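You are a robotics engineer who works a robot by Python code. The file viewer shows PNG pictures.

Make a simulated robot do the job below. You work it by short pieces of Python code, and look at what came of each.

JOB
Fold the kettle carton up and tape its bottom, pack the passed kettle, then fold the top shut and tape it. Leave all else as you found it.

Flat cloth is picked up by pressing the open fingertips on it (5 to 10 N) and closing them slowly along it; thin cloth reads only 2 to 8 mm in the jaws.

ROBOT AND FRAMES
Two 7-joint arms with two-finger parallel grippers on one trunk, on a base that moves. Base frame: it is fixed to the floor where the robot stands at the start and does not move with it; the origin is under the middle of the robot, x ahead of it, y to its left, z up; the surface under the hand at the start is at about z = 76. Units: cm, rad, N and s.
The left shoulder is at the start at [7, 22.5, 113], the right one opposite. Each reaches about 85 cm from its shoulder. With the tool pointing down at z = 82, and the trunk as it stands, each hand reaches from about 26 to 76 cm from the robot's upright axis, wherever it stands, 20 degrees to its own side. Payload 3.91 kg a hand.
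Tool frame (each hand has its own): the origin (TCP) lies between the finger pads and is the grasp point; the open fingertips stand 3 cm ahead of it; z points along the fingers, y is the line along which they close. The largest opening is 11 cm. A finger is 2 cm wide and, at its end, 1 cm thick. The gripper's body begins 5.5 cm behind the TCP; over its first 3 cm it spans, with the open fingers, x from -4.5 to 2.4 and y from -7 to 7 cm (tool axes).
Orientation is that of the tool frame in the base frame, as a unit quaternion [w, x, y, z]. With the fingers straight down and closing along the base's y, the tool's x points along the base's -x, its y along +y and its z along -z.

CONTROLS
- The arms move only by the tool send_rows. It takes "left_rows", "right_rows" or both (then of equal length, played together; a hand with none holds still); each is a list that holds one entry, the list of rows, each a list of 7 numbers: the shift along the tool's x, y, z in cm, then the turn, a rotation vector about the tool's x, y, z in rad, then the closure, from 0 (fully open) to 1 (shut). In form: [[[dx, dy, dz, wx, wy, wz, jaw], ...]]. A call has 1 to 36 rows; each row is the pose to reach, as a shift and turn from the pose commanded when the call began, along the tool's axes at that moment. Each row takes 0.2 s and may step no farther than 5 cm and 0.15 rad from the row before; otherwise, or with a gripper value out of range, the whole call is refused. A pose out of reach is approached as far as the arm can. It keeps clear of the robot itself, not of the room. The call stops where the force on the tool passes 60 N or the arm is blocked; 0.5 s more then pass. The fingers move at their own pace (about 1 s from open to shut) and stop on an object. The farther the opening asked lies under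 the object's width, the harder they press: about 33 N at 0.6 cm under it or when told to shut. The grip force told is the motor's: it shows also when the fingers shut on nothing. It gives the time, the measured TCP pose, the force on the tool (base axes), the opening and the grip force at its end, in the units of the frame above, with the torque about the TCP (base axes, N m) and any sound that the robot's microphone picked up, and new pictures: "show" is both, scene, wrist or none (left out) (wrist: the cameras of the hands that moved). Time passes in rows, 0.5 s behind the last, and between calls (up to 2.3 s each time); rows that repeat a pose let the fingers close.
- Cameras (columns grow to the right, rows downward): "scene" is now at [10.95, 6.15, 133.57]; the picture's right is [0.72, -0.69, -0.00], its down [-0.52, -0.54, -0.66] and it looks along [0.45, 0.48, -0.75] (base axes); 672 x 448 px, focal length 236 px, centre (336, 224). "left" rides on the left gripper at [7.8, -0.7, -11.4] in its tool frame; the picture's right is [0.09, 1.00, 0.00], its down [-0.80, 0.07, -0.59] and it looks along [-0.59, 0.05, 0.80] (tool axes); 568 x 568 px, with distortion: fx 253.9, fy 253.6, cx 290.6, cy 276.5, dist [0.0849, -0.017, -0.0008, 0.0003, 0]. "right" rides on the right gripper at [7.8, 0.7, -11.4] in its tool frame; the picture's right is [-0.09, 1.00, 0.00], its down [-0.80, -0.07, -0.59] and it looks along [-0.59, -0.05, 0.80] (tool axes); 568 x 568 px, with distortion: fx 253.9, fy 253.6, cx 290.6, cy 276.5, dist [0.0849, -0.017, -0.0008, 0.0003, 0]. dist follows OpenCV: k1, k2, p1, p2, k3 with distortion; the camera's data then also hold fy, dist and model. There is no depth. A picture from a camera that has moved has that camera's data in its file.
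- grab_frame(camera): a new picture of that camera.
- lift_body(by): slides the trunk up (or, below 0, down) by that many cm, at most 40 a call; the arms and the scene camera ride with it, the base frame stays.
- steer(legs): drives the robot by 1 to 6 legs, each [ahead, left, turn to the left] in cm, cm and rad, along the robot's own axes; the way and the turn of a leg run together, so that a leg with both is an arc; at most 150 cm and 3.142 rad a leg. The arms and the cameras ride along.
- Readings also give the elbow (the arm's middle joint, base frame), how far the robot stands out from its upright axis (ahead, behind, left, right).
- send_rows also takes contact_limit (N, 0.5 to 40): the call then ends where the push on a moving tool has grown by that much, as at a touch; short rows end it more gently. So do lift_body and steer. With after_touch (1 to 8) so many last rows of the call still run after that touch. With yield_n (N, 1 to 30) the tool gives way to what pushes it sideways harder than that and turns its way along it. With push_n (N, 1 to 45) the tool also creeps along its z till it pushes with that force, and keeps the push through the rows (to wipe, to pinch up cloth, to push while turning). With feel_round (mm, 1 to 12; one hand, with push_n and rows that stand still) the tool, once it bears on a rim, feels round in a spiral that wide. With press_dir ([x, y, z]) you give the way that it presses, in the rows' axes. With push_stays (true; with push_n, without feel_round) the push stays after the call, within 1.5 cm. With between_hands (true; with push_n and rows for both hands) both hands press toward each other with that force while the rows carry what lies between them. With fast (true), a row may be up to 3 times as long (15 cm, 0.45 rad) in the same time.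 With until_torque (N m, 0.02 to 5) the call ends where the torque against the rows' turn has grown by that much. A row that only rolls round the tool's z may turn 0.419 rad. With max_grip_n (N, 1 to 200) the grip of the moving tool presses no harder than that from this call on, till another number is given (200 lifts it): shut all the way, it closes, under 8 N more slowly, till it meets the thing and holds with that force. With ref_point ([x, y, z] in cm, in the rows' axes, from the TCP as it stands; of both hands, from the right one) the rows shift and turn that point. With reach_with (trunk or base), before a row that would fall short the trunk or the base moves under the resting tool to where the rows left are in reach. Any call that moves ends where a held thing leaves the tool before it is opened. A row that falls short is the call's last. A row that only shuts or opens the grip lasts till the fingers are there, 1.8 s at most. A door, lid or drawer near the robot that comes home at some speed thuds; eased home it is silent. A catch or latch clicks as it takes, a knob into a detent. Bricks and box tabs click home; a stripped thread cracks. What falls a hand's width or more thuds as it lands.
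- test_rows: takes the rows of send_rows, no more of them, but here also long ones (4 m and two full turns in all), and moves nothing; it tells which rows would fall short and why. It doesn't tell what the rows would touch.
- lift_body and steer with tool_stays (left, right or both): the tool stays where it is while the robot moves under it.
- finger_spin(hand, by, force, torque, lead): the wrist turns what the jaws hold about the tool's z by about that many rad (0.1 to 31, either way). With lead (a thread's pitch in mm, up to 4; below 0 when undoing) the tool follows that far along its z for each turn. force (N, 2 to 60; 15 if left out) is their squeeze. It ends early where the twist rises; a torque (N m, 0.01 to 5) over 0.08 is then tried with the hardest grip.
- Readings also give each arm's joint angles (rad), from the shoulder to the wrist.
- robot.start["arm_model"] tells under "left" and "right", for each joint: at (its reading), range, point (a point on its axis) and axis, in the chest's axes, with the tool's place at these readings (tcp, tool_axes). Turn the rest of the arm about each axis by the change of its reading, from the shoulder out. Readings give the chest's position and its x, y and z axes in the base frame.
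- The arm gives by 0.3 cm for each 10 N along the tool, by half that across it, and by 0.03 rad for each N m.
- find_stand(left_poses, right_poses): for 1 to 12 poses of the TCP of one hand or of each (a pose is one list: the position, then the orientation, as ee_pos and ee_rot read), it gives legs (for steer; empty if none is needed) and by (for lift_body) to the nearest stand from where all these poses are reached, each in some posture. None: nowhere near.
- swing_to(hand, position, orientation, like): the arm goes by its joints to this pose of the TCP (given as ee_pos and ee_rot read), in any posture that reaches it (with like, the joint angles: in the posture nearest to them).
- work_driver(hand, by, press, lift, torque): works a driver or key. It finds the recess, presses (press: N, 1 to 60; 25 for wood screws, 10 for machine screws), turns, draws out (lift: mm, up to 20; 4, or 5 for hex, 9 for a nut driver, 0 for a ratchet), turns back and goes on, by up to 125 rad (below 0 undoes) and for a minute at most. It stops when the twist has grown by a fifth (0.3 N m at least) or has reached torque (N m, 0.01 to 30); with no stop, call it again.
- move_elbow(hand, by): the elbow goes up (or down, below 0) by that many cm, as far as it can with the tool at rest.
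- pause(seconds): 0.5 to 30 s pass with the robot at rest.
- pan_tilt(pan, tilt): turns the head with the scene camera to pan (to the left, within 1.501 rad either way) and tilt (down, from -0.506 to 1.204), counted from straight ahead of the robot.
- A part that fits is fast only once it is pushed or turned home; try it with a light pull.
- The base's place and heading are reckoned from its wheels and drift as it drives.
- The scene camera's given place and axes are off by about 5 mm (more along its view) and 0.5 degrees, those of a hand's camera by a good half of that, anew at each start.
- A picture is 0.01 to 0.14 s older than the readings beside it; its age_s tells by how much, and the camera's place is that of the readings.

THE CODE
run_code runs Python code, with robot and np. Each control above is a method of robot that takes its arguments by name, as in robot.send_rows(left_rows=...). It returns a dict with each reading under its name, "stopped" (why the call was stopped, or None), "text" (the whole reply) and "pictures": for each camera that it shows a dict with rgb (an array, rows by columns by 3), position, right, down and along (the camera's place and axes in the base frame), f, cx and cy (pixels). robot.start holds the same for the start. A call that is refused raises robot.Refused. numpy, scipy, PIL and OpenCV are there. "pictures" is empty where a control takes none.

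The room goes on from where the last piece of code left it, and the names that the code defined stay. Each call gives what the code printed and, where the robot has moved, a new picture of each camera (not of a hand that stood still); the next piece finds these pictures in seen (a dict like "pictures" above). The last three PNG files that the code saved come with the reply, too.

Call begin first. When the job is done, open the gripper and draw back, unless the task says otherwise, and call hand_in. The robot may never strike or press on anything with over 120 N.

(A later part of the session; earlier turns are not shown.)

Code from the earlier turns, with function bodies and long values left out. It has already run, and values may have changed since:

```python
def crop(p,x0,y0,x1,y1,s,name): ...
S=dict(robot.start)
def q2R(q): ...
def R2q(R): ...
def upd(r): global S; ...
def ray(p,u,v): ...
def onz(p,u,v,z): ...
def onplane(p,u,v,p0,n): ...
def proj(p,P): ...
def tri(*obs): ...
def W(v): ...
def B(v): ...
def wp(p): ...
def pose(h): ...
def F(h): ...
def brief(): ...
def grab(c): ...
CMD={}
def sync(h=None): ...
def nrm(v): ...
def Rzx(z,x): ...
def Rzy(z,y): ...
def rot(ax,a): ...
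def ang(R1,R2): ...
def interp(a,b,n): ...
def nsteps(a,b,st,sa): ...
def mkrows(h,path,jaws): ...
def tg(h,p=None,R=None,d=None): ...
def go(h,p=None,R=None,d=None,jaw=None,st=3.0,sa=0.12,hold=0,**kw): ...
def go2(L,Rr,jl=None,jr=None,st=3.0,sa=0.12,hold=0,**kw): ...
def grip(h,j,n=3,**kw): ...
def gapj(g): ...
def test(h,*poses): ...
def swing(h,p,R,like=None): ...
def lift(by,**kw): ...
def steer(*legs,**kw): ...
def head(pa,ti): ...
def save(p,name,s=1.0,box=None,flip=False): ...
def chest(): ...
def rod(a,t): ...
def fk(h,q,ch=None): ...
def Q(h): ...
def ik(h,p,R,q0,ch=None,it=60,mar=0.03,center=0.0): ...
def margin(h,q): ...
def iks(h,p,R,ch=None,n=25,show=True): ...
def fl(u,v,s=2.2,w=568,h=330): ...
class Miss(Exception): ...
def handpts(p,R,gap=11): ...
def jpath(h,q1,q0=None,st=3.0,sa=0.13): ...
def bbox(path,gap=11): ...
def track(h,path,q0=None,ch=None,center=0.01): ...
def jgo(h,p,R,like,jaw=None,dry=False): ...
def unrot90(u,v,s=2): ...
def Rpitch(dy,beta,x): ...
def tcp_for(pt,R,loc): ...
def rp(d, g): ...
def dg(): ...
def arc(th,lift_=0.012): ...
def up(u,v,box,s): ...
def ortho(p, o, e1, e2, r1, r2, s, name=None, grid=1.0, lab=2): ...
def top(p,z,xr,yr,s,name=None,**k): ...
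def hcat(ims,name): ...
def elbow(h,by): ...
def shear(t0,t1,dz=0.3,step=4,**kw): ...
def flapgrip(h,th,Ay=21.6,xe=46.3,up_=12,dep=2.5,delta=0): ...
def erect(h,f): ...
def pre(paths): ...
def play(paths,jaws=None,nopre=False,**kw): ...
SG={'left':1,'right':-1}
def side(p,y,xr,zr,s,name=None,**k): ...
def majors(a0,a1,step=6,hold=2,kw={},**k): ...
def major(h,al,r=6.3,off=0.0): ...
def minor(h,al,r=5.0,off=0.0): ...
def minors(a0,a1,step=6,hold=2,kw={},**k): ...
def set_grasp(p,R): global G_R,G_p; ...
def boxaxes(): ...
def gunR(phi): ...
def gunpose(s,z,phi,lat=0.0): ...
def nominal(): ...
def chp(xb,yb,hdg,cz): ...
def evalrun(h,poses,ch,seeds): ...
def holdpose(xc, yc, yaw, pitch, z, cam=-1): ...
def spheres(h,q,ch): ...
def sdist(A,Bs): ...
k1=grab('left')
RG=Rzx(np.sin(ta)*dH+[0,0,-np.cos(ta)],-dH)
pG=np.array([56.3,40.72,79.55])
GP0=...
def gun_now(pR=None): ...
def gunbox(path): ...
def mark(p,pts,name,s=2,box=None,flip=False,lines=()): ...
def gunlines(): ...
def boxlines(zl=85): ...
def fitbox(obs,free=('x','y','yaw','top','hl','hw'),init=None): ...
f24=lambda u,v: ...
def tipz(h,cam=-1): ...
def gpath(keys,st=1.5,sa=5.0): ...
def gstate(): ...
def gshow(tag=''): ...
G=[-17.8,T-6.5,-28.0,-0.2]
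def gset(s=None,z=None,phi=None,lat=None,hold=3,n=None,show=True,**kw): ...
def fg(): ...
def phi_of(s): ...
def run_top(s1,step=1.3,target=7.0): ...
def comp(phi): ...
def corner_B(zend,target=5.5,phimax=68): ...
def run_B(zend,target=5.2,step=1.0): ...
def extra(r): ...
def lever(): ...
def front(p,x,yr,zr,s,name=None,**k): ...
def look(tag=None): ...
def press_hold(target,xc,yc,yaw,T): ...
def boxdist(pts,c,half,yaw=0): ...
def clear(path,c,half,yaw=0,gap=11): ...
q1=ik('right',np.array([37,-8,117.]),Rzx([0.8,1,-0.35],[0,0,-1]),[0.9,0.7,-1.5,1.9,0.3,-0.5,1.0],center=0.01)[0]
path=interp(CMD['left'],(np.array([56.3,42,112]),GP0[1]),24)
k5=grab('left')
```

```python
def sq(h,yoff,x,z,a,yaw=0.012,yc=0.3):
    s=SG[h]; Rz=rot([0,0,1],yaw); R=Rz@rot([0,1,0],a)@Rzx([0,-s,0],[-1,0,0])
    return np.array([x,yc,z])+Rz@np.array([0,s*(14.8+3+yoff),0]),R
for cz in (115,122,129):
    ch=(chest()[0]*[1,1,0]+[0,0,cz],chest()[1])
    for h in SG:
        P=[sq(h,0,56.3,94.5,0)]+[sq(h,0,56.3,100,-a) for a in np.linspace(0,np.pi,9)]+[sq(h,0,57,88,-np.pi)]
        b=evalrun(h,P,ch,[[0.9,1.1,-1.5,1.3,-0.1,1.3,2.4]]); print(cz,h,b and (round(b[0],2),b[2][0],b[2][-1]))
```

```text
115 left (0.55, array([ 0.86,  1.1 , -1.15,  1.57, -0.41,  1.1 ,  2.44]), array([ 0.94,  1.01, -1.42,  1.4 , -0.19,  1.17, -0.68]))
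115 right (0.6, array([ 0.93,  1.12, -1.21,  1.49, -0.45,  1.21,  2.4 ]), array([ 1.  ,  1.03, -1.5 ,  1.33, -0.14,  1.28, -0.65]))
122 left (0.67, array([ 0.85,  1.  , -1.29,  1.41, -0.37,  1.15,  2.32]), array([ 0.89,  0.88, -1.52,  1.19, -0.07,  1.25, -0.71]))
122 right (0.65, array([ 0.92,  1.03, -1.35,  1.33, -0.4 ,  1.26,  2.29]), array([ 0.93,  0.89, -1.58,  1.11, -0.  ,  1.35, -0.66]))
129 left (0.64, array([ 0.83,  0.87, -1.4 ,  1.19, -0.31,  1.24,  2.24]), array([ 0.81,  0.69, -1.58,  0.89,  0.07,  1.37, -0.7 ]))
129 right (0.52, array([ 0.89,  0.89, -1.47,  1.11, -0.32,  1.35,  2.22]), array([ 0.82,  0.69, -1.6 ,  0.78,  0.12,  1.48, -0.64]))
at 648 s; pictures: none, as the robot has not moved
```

```python
go2((np.array([52,38,102.]),Rzx([0.5,-0.3,-1],[-1,0,0])),(np.array([54,-29,108.]),Rzx([0.6,0.8,-0.4],[0,0,-1])))
Lp,Rp=sq('left',8,56.3,100,0),sq('right',8,56.3,100,0)
for h,b in (('left',Lp),('right',Rp)): print(clear(interp(CMD[h],b,15),[56.3,0.3,91],[9.2,14.9,15.3]))
go2(Lp,Rp,jl=gapj(8),jr=gapj(8),sa=0.1)
lift(-6)
go2(sq('left',5,56.3,94.5,0),sq('right',5,56.3,94.5,0),hold=2)
brief(); print(Q('left'),Q('right'))
l22=grab('left'); r22=grab('right')
hcat([side(l22,15.1,(44,70),(84,110),24),side(r22,-14.5,(44,70),(84,110),24)],'a.png')
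```

```text
7.9
7.5
left: p [56.02 23.06 94.36] z [ 0.01 -1.    0.  ] y [ 0. -0. -1.] F [-0.08 -0.82  0.7 ] T [ 0.01 -0.   -0.01] gap 8.01 grip 0.1 elb [ 26.13  50.15 114.11]
right: p [ 56.65 -22.53  94.6 ] z [-0.01  1.    0.  ] y [ 0. -0.  1.] F [0.44 0.06 0.3 ] T [0. 0. 0.] gap 7.97 grip 0.1 elb [ 26.5  -45.15 114.1 ]
t 655.9 stopped None base [5.94 2.06] 0.005 chest z 123.51
[ 0.97  1.06 -1.57  1.33  0.03  1.29  2.57] [ 0.97  1.06 -1.5   1.22 -0.24  1.42  2.37]
at 656 s; pictures: scene, right, left, a.png
```

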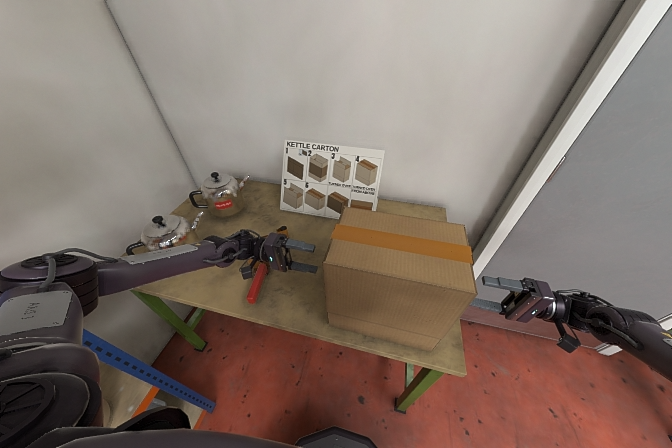

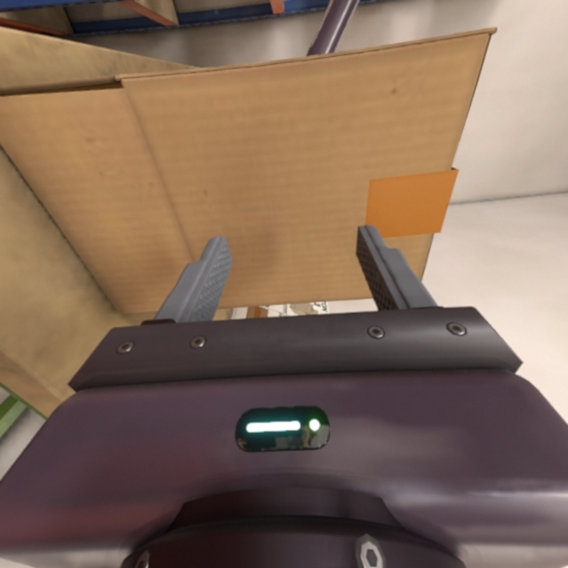

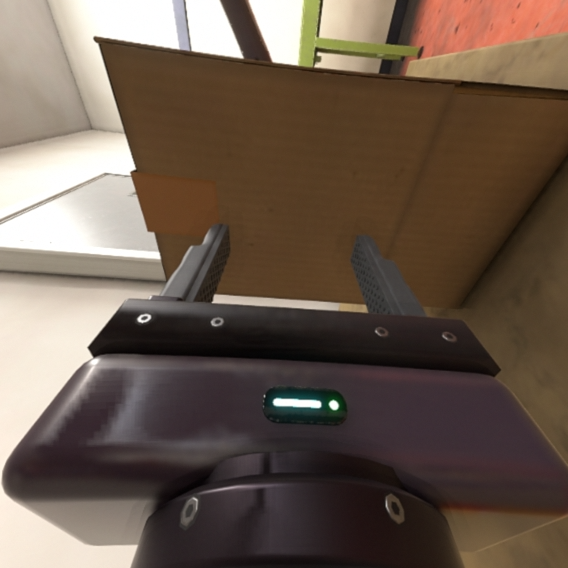

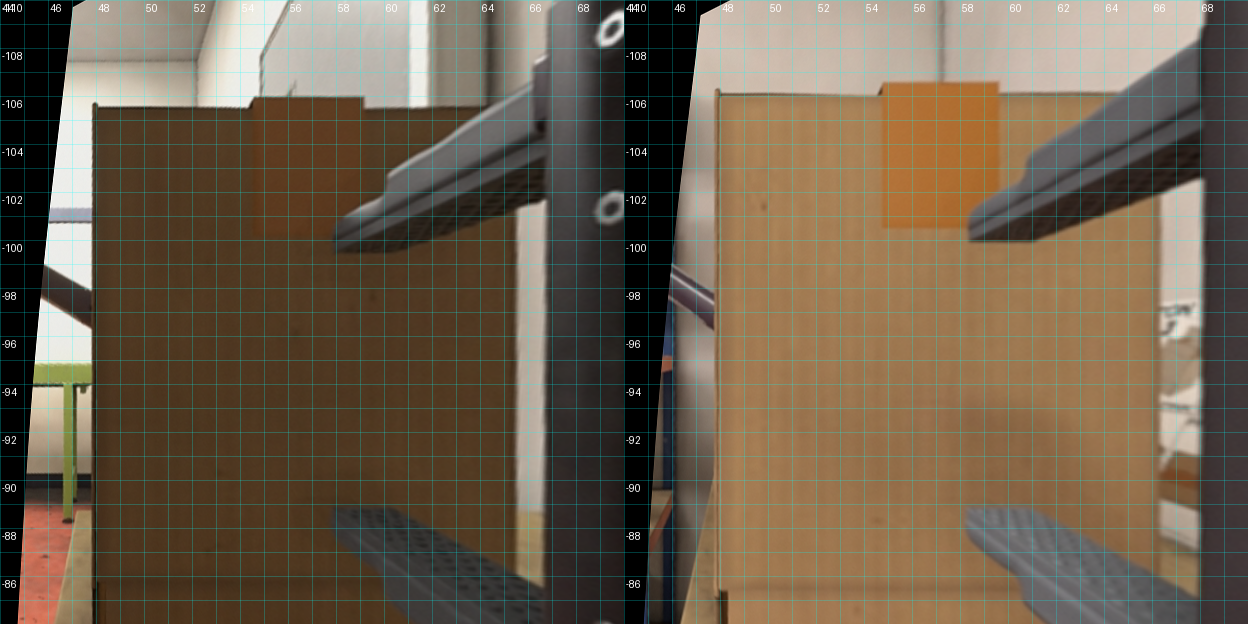

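```python
XS=56.8; YC=0.15
go2(sq('left',1.5,XS,94.5,0,yc=YC),sq('right',1.5,XS,94.5,0,yc=YC),st=1)
off=1.5
r=go2(sq('left',-0.8,XS,94.5,0,yc=YC),sq('right',-0.8,XS,94.5,0,yc=YC),st=0.12,contact_limit=5); brief()
off=(pose('left')[0][1]-pose('right')[0][1])/2-17.8; print(off)
for i in range(8):
    off-=0.08
    go2(sq('left',off,XS,94.5,0,yc=YC),sq('right',off,XS,94.5,0,yc=YC),hold=3); print(round(off,2),F('left'),F('right'))
    if F('left')[1]-F('right')[1]>23: break
```

```text
>> stopped in row 16 (right hand): the force on the tool changed by as much as was asked; the commanded pose now lies on the row's line, as far along as the tool got
left: p [56.76 17.84 94.6 ] z [ 0.01 -1.    0.  ] y [-0. -0. -1.] F [ 1.01 -0.14 -0.2 ] T [ 0.02 -0.01  0.02] gap 8.0 grip 0.0 elb [ 27.6   48.49 113.23]
right: p [ 56.95 -17.82  94.54] z [-0.01  1.    0.  ] y [ 0. -0.  1.] F [ 1.24  0.52 -0.4 ] T [0.   0.   0.02] gap 7.97 grip 0.1 elb [ 27.01 -44.6  113.36]
t 661.5 stopped stopped in row 16 (right hand): the force on the tool changed by as much as was asked; the commanded pose now lies on the row's line, as far along as the tool got base [5.94 2.06] 0.005 chest z 123.5
0.0339989631088109
-0.05 [0.01 0.63 0.9 ] [ 0.13 -1.74  1.1 ]
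-0.13 [-0.35  3.83  0.6 ] [-0.27 -3.19  1.5 ]
-0.21 [0.16 4.08 0.7 ] [-0.44 -3.98  1.5 ]
-0.29 [-1.3   5.97  3.2 ] [ 0.47 -6.21 -0.7 ]
-0.37 [-0.64  7.54  3.  ] [ 0.27 -7.09 -0.1 ]
-0.45 [-1.65 10.11  3.4 ] [-0.22 -9.99  0.  ]
-0.53 [-2.06 12.27  3.8 ] [  0.3  -11.55  -0.2 ]
at 668 s; pictures: scene, right, left
```

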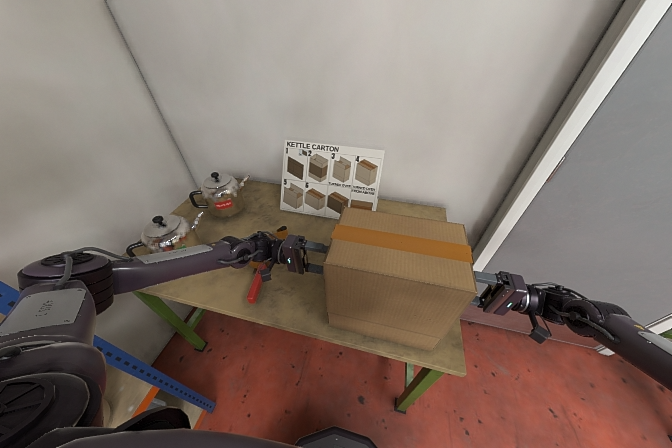

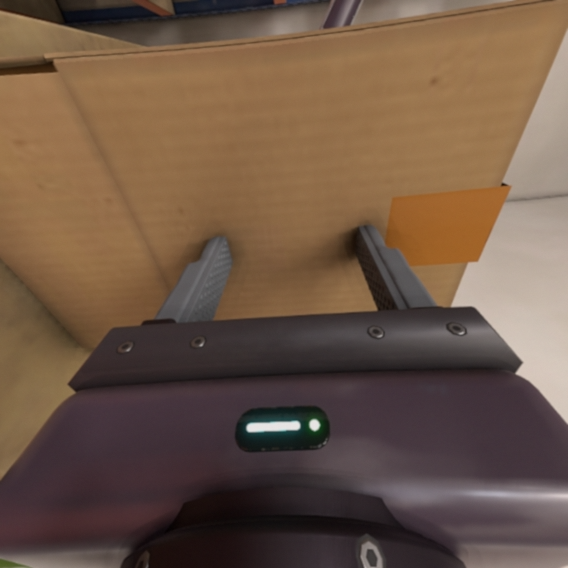

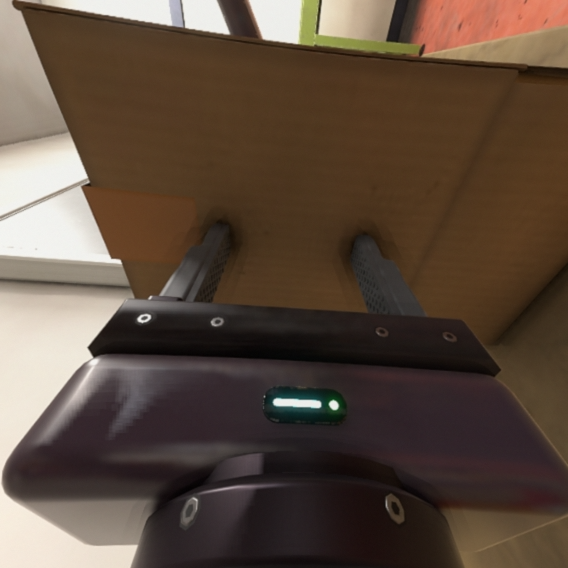

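```python
def both(x,z,a): return {h:sq(h,off,x,z,a,yc=YC) for h in SG}
b=both(XS,100,0); go2(b['left'],b['right'],st=0.6,hold=2); print(F('left'),F('right'))
for a0,a1 in ((0,45),(45,90),(90,135),(135,180)):
    sqz=(F('left')[1]-F('right')[1])/2; off+=float(np.clip((sqz-12)*0.02,-0.08,0.08))
    P=[both(XS,100,-np.radians(a)) for a in list(np.linspace(a0,a1,12)[1:])+[a1]*2]
    play({h:[x[h] for x in P] for h in SG}); print(a1,round(off,2),F('left'),F('right'))
    if a1==90: s=grab('scene'); save(s,'a.png',3,(230,150,560,380))
```

```text
[-0.01 12.08 -0.6 ] [  0.39 -11.58  -0.6 ]
45 -0.53 [-1.02 11.91 -2.1 ] [  0.47 -12.88   0.5 ]
90 -0.52 [ 0.98 10.36 -2.1 ] [ -0.7  -10.46   0.2 ]
135 -0.55 [ 0.77 10.96 -0.4 ] [ -0.3  -11.44  -1.3 ]
180 -0.57 [ 0.62 11.76 -0.8 ] [ -0.68 -11.63  -2.6 ]
at 681 s; pictures: scene, right, left, a.png
```

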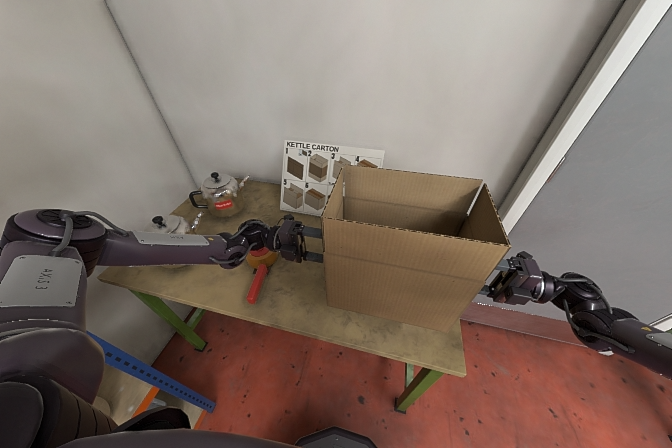

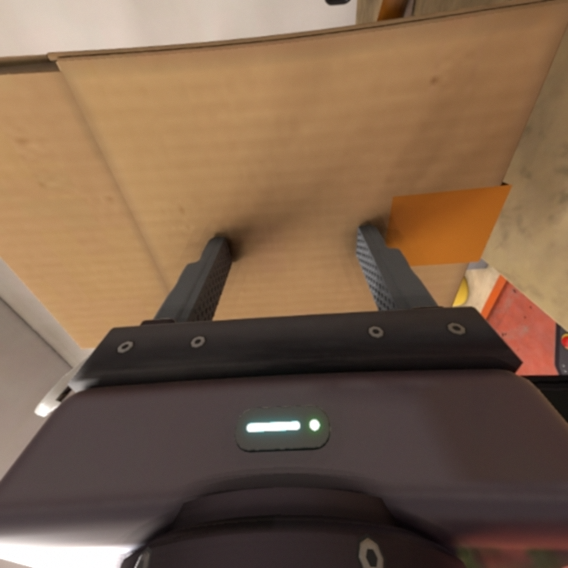

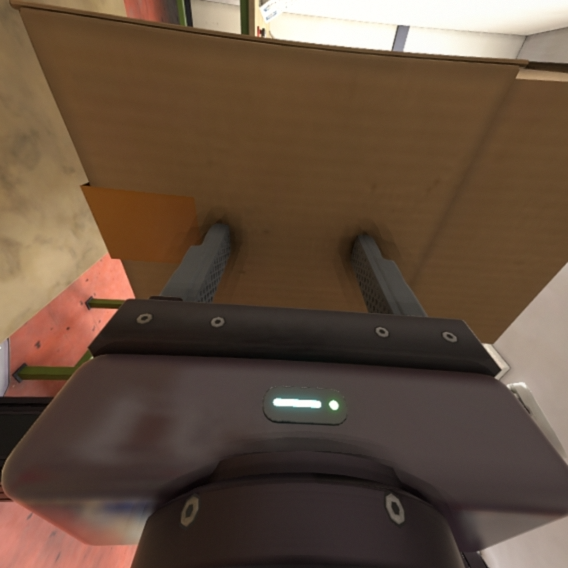

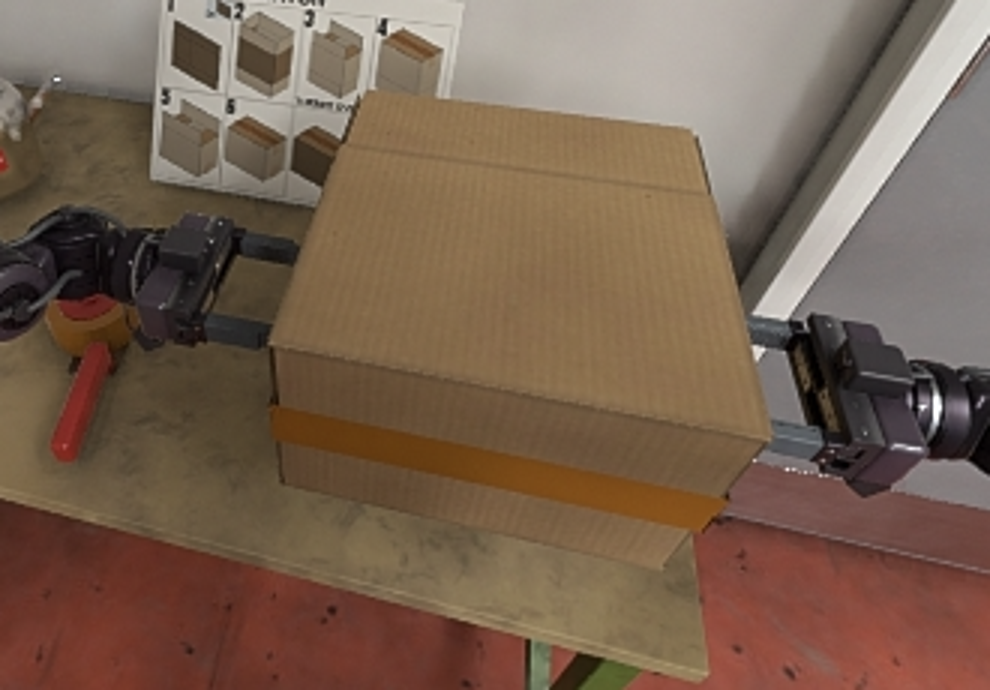

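```python
YC=-2.0
b=both(57,89.5,-np.pi); r=go2(b['left'],b['right'],st=0.8,hold=1,contact_limit=6); print(F('left'),F('right'))
b=both(57,87.0,-np.pi); r=go2(b['left'],b['right'],st=0.12,contact_limit=3); brief()
zz_=(pose('left')[0][2]+pose('right')[0][2])/2
go2(sq('left',0.5,57,zz_,-np.pi,yc=YC),sq('right',0.5,57,zz_,-np.pi,yc=YC),st=0.2,hold=1)
go2(sq('left',3,57,zz_+4,-np.pi,yc=YC),sq('right',3,57,zz_+4,-np.pi,yc=YC),st=1.5)
go2(sq('left',8,57,100,-np.pi,yc=YC),sq('right',8,57,100,-np.pi,yc=YC),st=2,hold=2); brief()
```

```text
[ 0.39 11.09  0.7 ] [  0.09 -10.94  -1.  ]
  >> stopped in row 14 (left hand): the force on the tool changed by as much as was asked; the commanded pose now lies on the row's line, as far along as the tool got
left: p [56.76 15.91 87.83] z [ 0.02 -1.    0.01] y [0.   0.01 1.  ] F [ 0.44  2.18 -0.1 ] T [ 0.1   0.02 -0.02] gap 8.0 grip 0.0 elb [ 32.19  43.72 110.81]
right: p [ 57.33 -19.85  88.  ] z [-0.01  1.   -0.  ] y [ 0. -0. -1.] F [-0.18 -1.74 -0.3 ] T [0.08 0.01 0.01] gap 7.96 grip 0.0 elb [ 29.98 -40.21 108.73]
t 689.4 stopped stopped in row 14 (left hand): the force on the tool changed by as much as was asked; the commanded pose now lies on the row's line, as far along as the tool got base [5.94 2.06] 0.005 chest z 123.54
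left: p [56.51 23.72 99.98] z [ 0.02 -1.   -0.  ] y [-0. -0.  1.] F [1.68 0.26 0.1 ] T [ 0.01 -0.01  0.02] gap 8.01 grip 0.0 elb [ 27.98  50.3  118.76]
right: p [ 57.27 -27.83 100.16] z [-0.01  1.   -0.  ] y [ 0. -0. -1.] F [-0.61 -0.53 -0.3 ] T [-0.02 -0.   -0.04] gap 7.96 grip 0.0 elb [ 26.28 -45.9  115.51]
t 693.4 stopped None base [5.94 2.06] 0.005 chest z 123.54
at 693 s; pictures: scene, right, left
```

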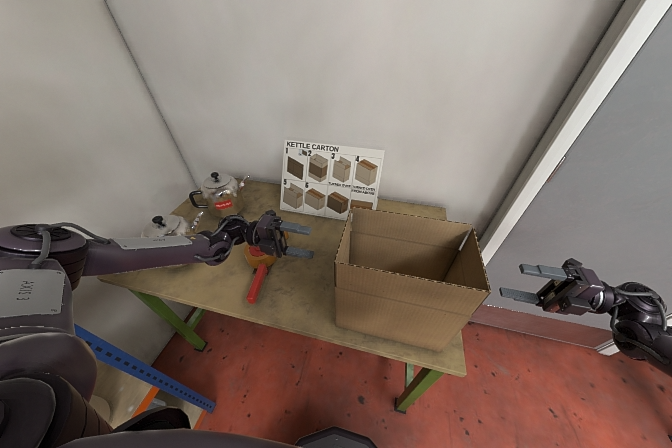

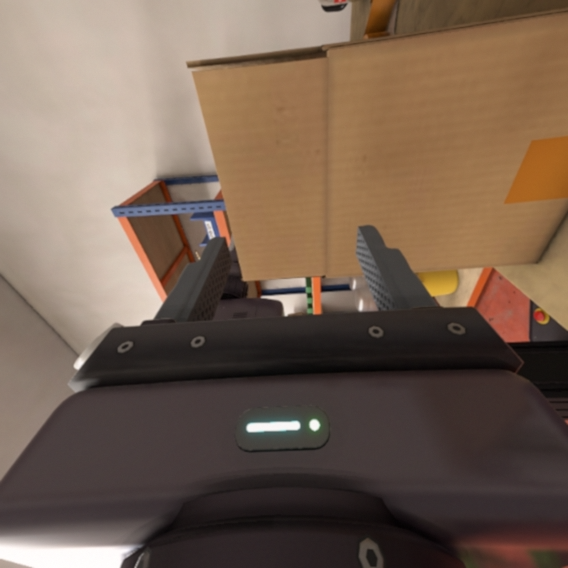

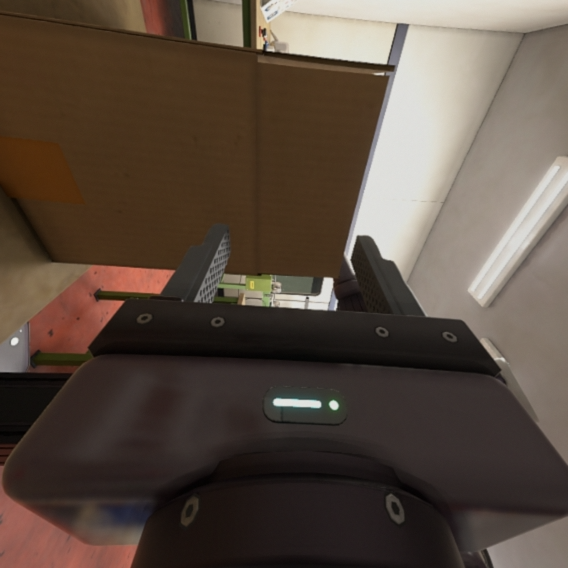

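```python
lift(14)
go('left',[58,36,116],Rzx([0.7,-0.2,-0.7],[1,0,0.5]),jaw=0,sa=0.1); print(Q('left'))
go('left',[56,56,110],Rzx([0.55,0.5,-0.75],[0.5,0.5,0.7]),sa=0.1,hold=2); print(Q('left'),W(S['left_elbow']))
t1=grab('left'); save(t1,'a.png',2.4,(0,0,568,330))
s23=head(0.75,0.85)
save(s23,'b.png',4,(230,110,470,300))
```

```text
[ 2.29  1.6  -2.38  2.1  -0.69 -0.2  -1.21]
[ 2.04  1.55 -2.29  1.84 -0.81 -0.7  -0.72] [ 15.16  54.68 137.42]
at 703 s; pictures: scene, right, left, a.png, b.png
```

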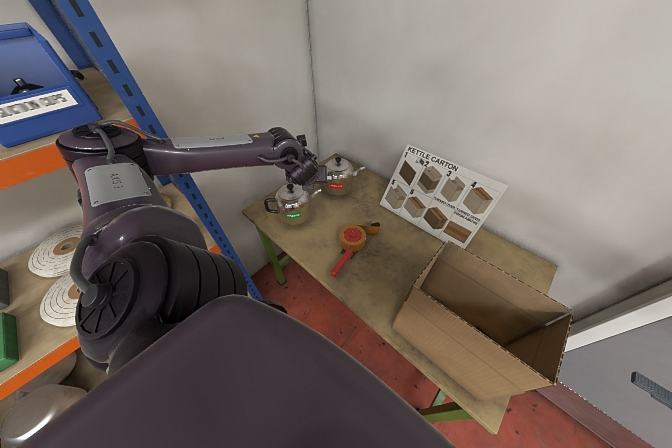

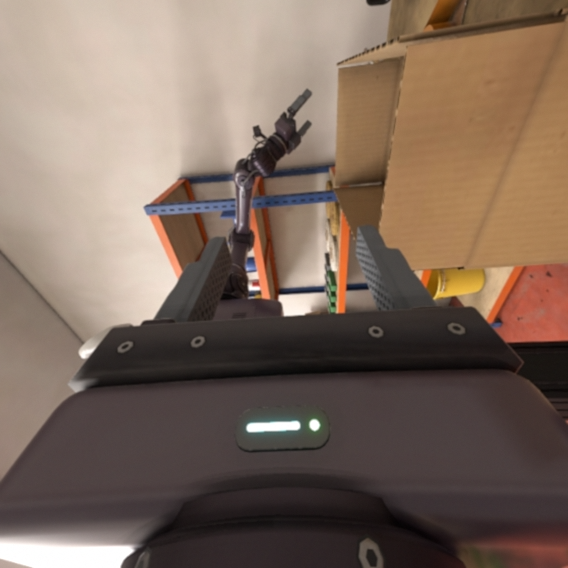

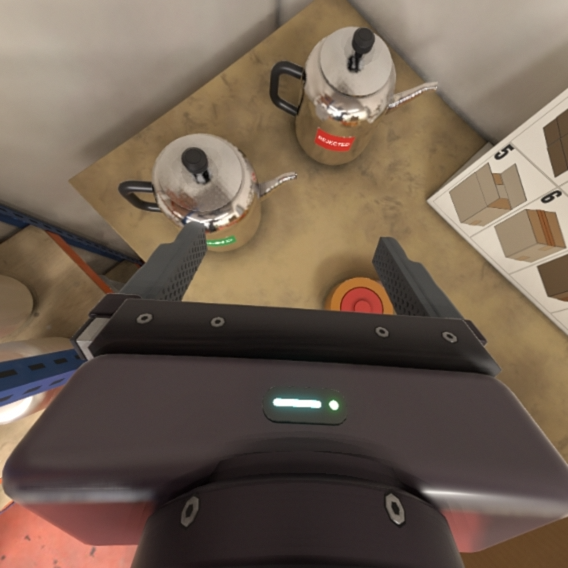

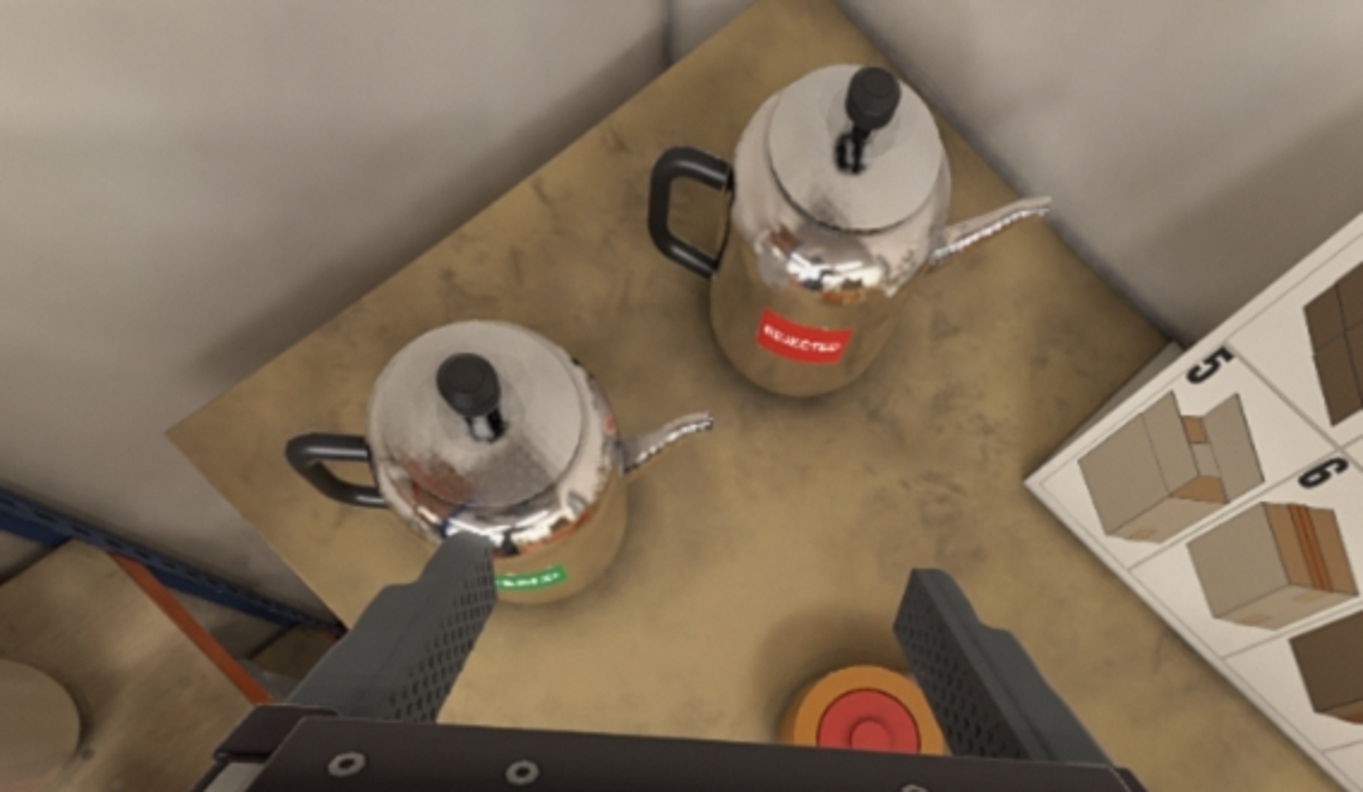

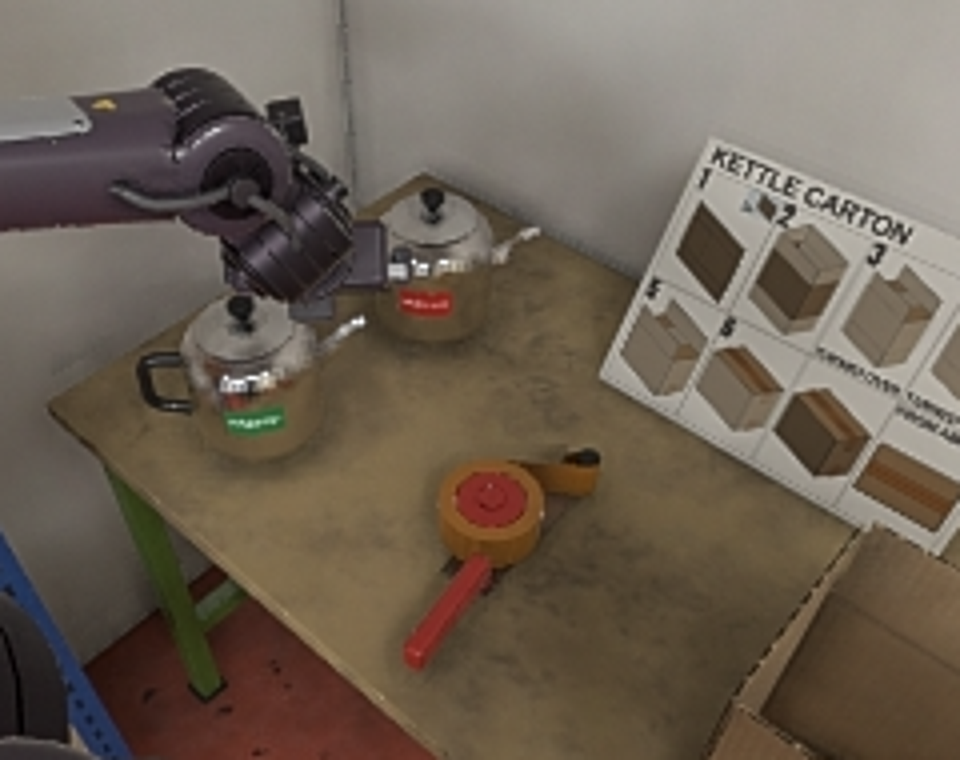

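```python
go('left',[47,58,88],Rzx([0.62,0.75,-0.12],[0,0,1]),sa=0.1,hold=2); print(Q('left'),W(S['left_elbow']))
t2=grab('left'); save(t2,'a.png',3,(100,0,500,330))
```

```text
[ 0.68  0.89 -2.23  1.08  1.13 -1.27 -1.28] [ 24.43  46.83 121.23]
at 705 s; pictures: scene, left, a.png
```

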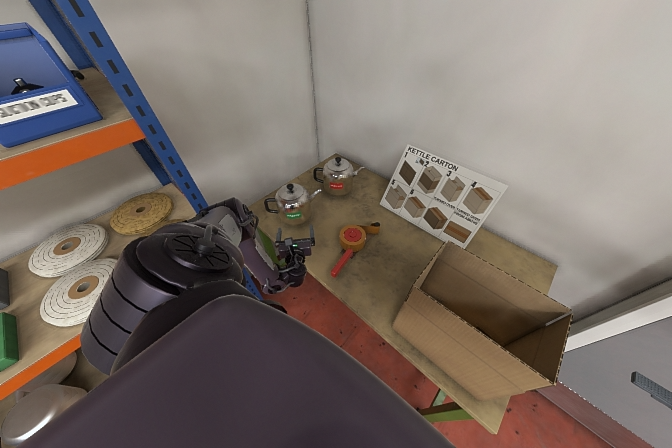

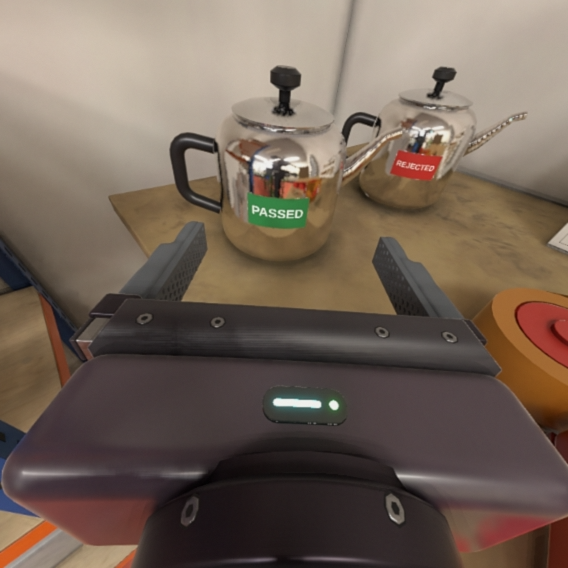

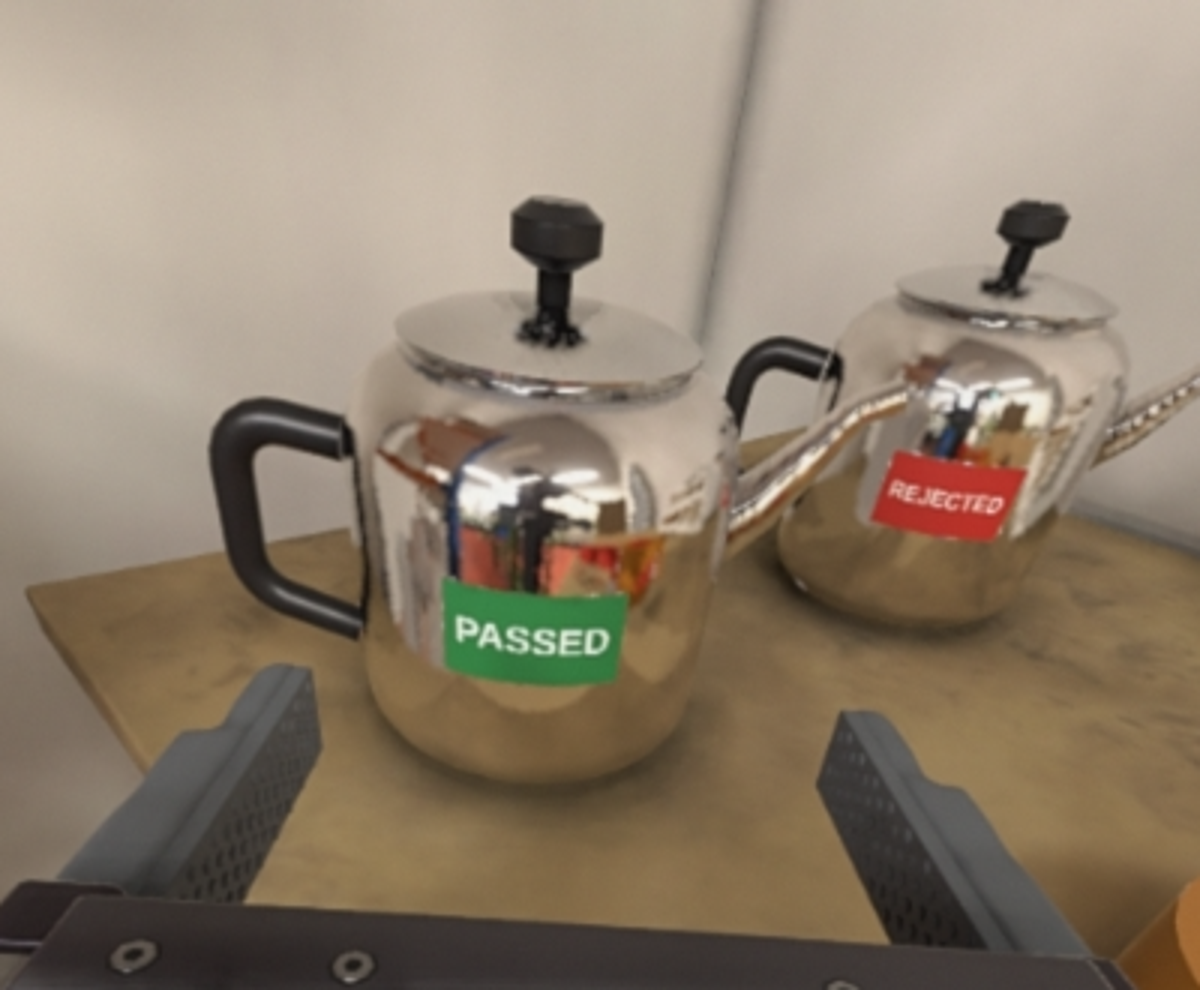

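```python
import inspect
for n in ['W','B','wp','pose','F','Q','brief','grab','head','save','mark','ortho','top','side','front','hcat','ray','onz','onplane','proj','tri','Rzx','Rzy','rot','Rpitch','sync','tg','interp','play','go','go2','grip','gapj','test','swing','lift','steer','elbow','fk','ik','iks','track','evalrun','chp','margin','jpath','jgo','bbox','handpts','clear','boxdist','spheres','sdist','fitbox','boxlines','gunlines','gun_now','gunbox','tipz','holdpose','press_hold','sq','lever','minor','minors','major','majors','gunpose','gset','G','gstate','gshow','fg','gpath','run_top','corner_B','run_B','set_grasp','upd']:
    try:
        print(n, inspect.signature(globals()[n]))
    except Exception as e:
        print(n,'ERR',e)
for nm,a,b in [('knob',(195,158),(285,68)),('spout',(297,176),(403,131)),('handle',(120,188),(171,146))]:
    try:
        print(nm, tri([(t1,a),(t2,b)]))
    except Exception as e:
        print('err',e)
```

```text
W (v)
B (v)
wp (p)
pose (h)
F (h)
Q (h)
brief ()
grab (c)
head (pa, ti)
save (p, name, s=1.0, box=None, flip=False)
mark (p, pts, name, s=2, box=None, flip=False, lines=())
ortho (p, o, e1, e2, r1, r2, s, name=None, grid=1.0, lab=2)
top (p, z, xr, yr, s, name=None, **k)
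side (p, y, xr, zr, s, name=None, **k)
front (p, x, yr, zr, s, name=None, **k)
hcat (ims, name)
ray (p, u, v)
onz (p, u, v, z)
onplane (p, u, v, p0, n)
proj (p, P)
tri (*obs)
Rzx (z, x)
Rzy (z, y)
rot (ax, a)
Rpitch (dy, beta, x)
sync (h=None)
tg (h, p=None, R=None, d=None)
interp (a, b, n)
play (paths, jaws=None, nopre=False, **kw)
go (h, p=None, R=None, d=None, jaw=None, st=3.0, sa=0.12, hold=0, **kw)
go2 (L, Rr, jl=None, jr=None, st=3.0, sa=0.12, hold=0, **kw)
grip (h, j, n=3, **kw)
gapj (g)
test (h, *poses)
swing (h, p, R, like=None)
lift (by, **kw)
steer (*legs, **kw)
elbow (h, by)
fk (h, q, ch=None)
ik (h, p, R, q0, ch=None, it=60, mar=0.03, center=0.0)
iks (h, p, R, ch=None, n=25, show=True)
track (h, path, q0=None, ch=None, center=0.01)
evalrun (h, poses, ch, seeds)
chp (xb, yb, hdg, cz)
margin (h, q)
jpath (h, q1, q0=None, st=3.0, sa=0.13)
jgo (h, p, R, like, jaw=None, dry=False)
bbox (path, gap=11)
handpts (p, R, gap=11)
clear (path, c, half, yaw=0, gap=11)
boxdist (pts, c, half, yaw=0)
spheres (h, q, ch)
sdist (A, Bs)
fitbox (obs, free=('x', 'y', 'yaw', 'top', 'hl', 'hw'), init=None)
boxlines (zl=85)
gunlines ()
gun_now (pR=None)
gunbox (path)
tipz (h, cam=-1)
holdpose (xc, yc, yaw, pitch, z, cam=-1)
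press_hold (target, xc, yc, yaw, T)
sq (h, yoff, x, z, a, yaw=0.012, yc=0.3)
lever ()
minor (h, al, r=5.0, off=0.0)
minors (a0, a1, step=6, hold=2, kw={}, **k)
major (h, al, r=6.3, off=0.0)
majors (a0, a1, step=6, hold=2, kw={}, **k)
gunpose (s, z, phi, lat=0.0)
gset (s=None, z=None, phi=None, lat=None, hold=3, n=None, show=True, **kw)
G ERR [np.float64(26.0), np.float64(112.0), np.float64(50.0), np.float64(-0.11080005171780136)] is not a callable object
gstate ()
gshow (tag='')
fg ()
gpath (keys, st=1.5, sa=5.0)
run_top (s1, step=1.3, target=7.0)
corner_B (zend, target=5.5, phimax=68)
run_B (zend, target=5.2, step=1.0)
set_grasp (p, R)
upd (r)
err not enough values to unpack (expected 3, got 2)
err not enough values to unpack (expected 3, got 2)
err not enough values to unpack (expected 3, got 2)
at 705 s; pictures: none, as the robot has not moved
```

```python
for nm,a,b in [('knob',(195,158),(285,68)),('spout',(297,176),(403,131)),('handle',(120,188),(171,146))]:
    print(nm, tri((t1,*a),(t2,*b)))
print(wp(t1['position']) if False else t1['position'], t2['position'])
save(t1,'t1.png',3,box=(80,100,340,300))
save(t2,'t2.png',3,box=(140,40,440,290))
```

```text
knob (array([59.54, 74.84, 94.22]), [0.16, 0.16])
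spout (array([69.43, 66.73, 90.23]), [0.02, 0.02])
handle (array([50.19, 82.74, 86.41]), [0.11, 0.11])
[ 53.68  55.19 123.65] [39.96 50.67 97.26]
at 705 s; pictures: t1.png, t2.png
```

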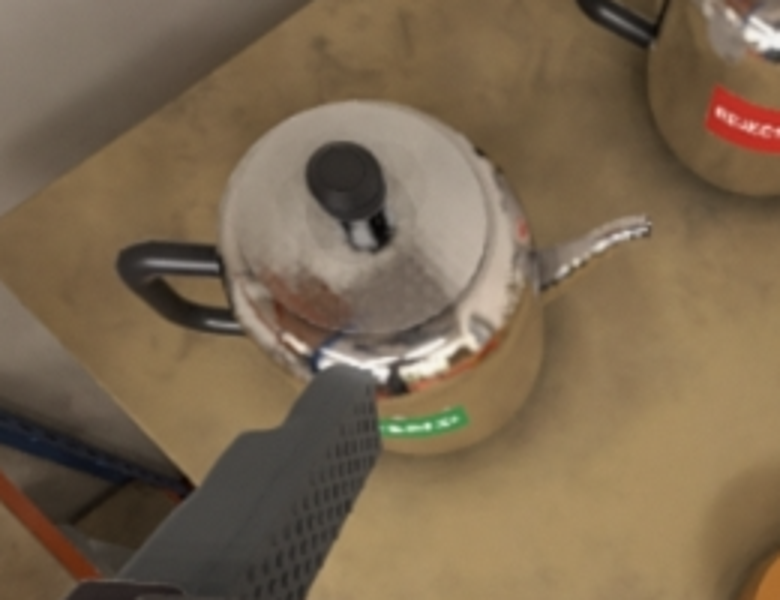

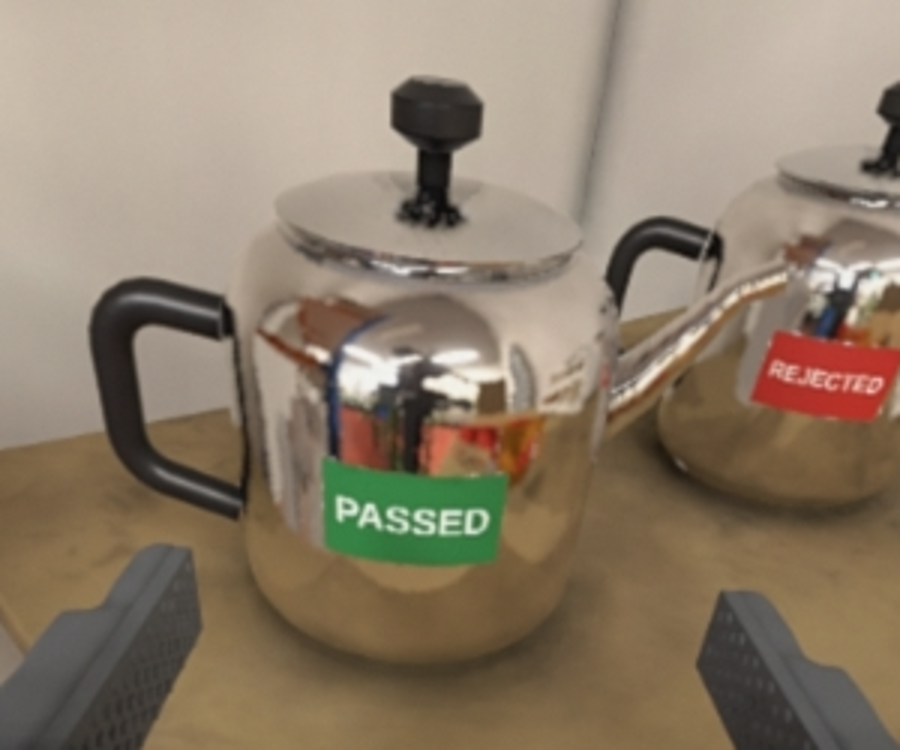

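```python
KN=np.array([59.54,74.84,94.22])
c2=wp(t2['position']) if False else None
o,d=ray(t2,285,68); print(o,d)
v=KN-o; v[2]=0; v/=np.linalg.norm(v)
def kp(u,vv,p=t2):
    P=onplane(p,u,vv,KN,v); e=np.array([v[1],-v[0],0]); return np.round([(P-KN)@e,P[2]],2)
for nm,(a,b) in dict(bodyL=(243,450),bodyR=(600,450),bodyL2=(228,300),lidL=(275,205),lidR=(583,240),knobL=(391,105),knobR=(484,112),knobtop=(437,82),knobbot=(435,150),stemL=(417,170),stemR=(450,172),stembase=(432,212),hTop=(150,280),hTopIn=(165,327),hOut=(92,330),hIn=(133,340),hBot=(238,518)).items():
    print(nm,kp(140+a/3,40+b/3))
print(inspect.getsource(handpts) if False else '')
print(S.keys())
print(pose('left'),pose('right'))
print(chp(12,14,0,144))
```

```text
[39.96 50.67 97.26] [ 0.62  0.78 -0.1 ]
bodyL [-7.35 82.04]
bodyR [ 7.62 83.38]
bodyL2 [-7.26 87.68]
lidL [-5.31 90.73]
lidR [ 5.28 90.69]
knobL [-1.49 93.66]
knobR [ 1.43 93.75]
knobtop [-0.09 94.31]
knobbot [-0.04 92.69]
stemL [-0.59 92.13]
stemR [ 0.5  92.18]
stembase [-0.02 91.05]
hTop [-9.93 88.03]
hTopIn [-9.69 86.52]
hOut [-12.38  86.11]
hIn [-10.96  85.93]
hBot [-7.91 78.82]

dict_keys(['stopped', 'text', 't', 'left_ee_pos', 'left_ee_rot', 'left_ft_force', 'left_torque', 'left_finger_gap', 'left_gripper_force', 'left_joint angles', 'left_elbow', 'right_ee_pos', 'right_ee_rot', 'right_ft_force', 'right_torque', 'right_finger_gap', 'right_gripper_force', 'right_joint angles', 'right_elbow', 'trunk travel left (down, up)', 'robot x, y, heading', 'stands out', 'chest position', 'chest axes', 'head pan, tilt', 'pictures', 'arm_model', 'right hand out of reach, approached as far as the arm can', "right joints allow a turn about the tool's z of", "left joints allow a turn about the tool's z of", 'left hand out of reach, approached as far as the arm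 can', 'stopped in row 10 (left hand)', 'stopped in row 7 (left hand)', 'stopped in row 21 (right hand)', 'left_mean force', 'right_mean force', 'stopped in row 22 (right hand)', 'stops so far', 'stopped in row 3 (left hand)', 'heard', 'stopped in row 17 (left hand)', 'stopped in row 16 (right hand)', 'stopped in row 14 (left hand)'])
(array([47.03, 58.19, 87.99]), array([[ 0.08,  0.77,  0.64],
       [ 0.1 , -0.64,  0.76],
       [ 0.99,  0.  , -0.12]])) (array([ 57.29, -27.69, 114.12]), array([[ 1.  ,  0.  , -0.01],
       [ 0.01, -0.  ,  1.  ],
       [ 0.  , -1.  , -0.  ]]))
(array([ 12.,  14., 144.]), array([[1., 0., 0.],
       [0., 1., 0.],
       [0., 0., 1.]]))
at 705 s; pictures: none, as the robot has not moved
```

```python
aK=np.array([19.24,-16.01,0]); aK/=np.linalg.norm(aK)
dn=np.array([0,0,-1.])
for base in [(12,14),(12,20),(10,10)]:
  for sgn in (-1,1):
    for cz in (135,144):
        ch=chp(base[0],base[1],0,cz)
        print('base',base,'sgn',sgn,'cz',cz)
        for nm,p,R in [('pick',[59.5,74.8,94.4],Rzx(dn,sgn*aK)),('up',[58,50,126],Rzx(dn,sgn*aK)),('over',[57,-2,126],Rzx(dn,sgn*np.array([0,-1.,0]))),('in',[57,-2,95],Rzx(dn,sgn*np.array([0,-1.,0])))]:
            r=iks('left',np.array(p,float),R,ch,n=10,show=False)
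            print('  ',nm,len(r), (np.round(r[0][1],2) if len(r) and isinstance(r[0],tuple) else (r[0] if len(r) else None)))
  break
```

```text
base (12, 14) sgn -1 cz 135
   pick 5 0.38
   up 0 None
   over 0 None
   in 0 None
base (12, 14) sgn -1 cz 144
   pick 2 0.55
   up 0 None
   over 0 None
   in 0 None
base (12, 14) sgn 1 cz 135
   pick 5 0.43
   up 1 0.16
   over 0 None
   in 0 None
base (12, 14) sgn 1 cz 144
   pick 2 0.41
   up 2 0.11
   over 0 None
   in 0 None
at 705 s; pictures: none, as the robot has not moved
```

```python
print(S['arm_model']['left'] if 'arm_model' in S else robot.start['arm_model']['left'])
print(S['chest position'], S['trunk travel left (down, up)'])
r=iks('left',np.array([59.5,74.8,94.4]),Rzx(dn,-aK),chp(12,14,0,140),n=12,show=True)
print(r[0])
```

```text
{'at': [0.39898, 2.22355, -0.48974, 2.16892, -1.2048, 0.47909, 1.96978], 'range': [[-1.15192, 2.96706], [-0.40143, 2.56563], [-2.56563, 2.56563], [0.03491, 2.51327], [-1.46608, 1.46608], [-2.00713, 2.00713], [-3.00197, 3.00197]], 'point': [[6.67, 15.23, 0.08], [6.67, 22.23, 0.09], [4.53, 29.37, 5.14], [1.46, 46.59, 16.92], [28.53, 42.23, 8.9], [29.9, 45.43, 2.26], [29.92, 45.45, -3.24]], 'axis': [[0.0, -1.0, -0.0024], [0.9203, -0.0009, 0.3912], [0.2376, -0.793, -0.5609], [-0.1587, 0.538, -0.8279], [-0.3432, -0.8163, -0.4647], [-0.9213, 0.3889, -0.0028], [-0.0042, -0.0028, 1.0]], 'slides': [False, False, False, False, False, False, False], 'tcp': [29.98, 45.48, -16.74], 'tool_axes': [[-1.0, 0.0004, -0.0042], [0.0004, 1.0, 0.0028], [0.0042, 0.0028, -1.0]]}
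[5.26, 4.08, 137.52] [-87.1, 6.9]
 q [ 0.53  0.55  0.62  0.72 -0.58 -1.44 -0.92] m 0.57 elb [ 32.85  52.83 119.42]
 q [ 0.81  0.79 -0.05  0.29 -1.1  -0.94 -0.29] m 0.25 elb [ 35.38  57.53 127.01]
 q [1.37 0.61 2.54 0.56 0.89 0.57 2.56] m 0.03 elb [ 41.74  54.43 133.72]
(array([ 0.53,  0.55,  0.62,  0.72, -0.58, -1.44, -0.92]), 0.565590922785451, array([ 32.85,  52.83, 119.42]))
at 705 s; pictures: none, as the robot has not moved
```

```python
ch=chp(0,0,0,144)
for z in (126,110,95):
  print('z',z)
  for (x,y) in [(45,22),(52,22),(58,22),(45,5),(52,5),(45,-10),(50,40)]:
    out=[]
    for ang in (180,90,-90,0):
        a=np.radians(ang)
        r=iks('left',np.array([x,y,z],float),Rzx(dn,np.array([np.cos(a),np.sin(a),0])),ch,n=8,show=False)
        out.append(round(float(r[0][1]),2) if len(r) else None)
    print('  ',(x,y),out)
```

```text
z 126
Traceback (most recent call last):
  File "code118", line 8, in <module>
    r=iks('left',np.array([x,y,z],float),Rzx(dn,np.array([np.cos(a),np.sin(a),0])),ch,n=8,show=False)
  File "code7", line 38, in iks
    q,ep,ea,pts=ik(h,np.array(p,float),R,q0,ch,center=0.02)
                ~~^^^^^^^^^^^^^^^^^^^^^^^^^^^^^^^^^^^^^^^^^
  File "code7", line 32, in ik
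    return q,np.linalg.norm(p-pp),ang(R,RR),pts
                                  ~~~^^^^^^
TypeError: 'int' object is not callable
at 705 s; pictures: none, as the robot has not moved
```

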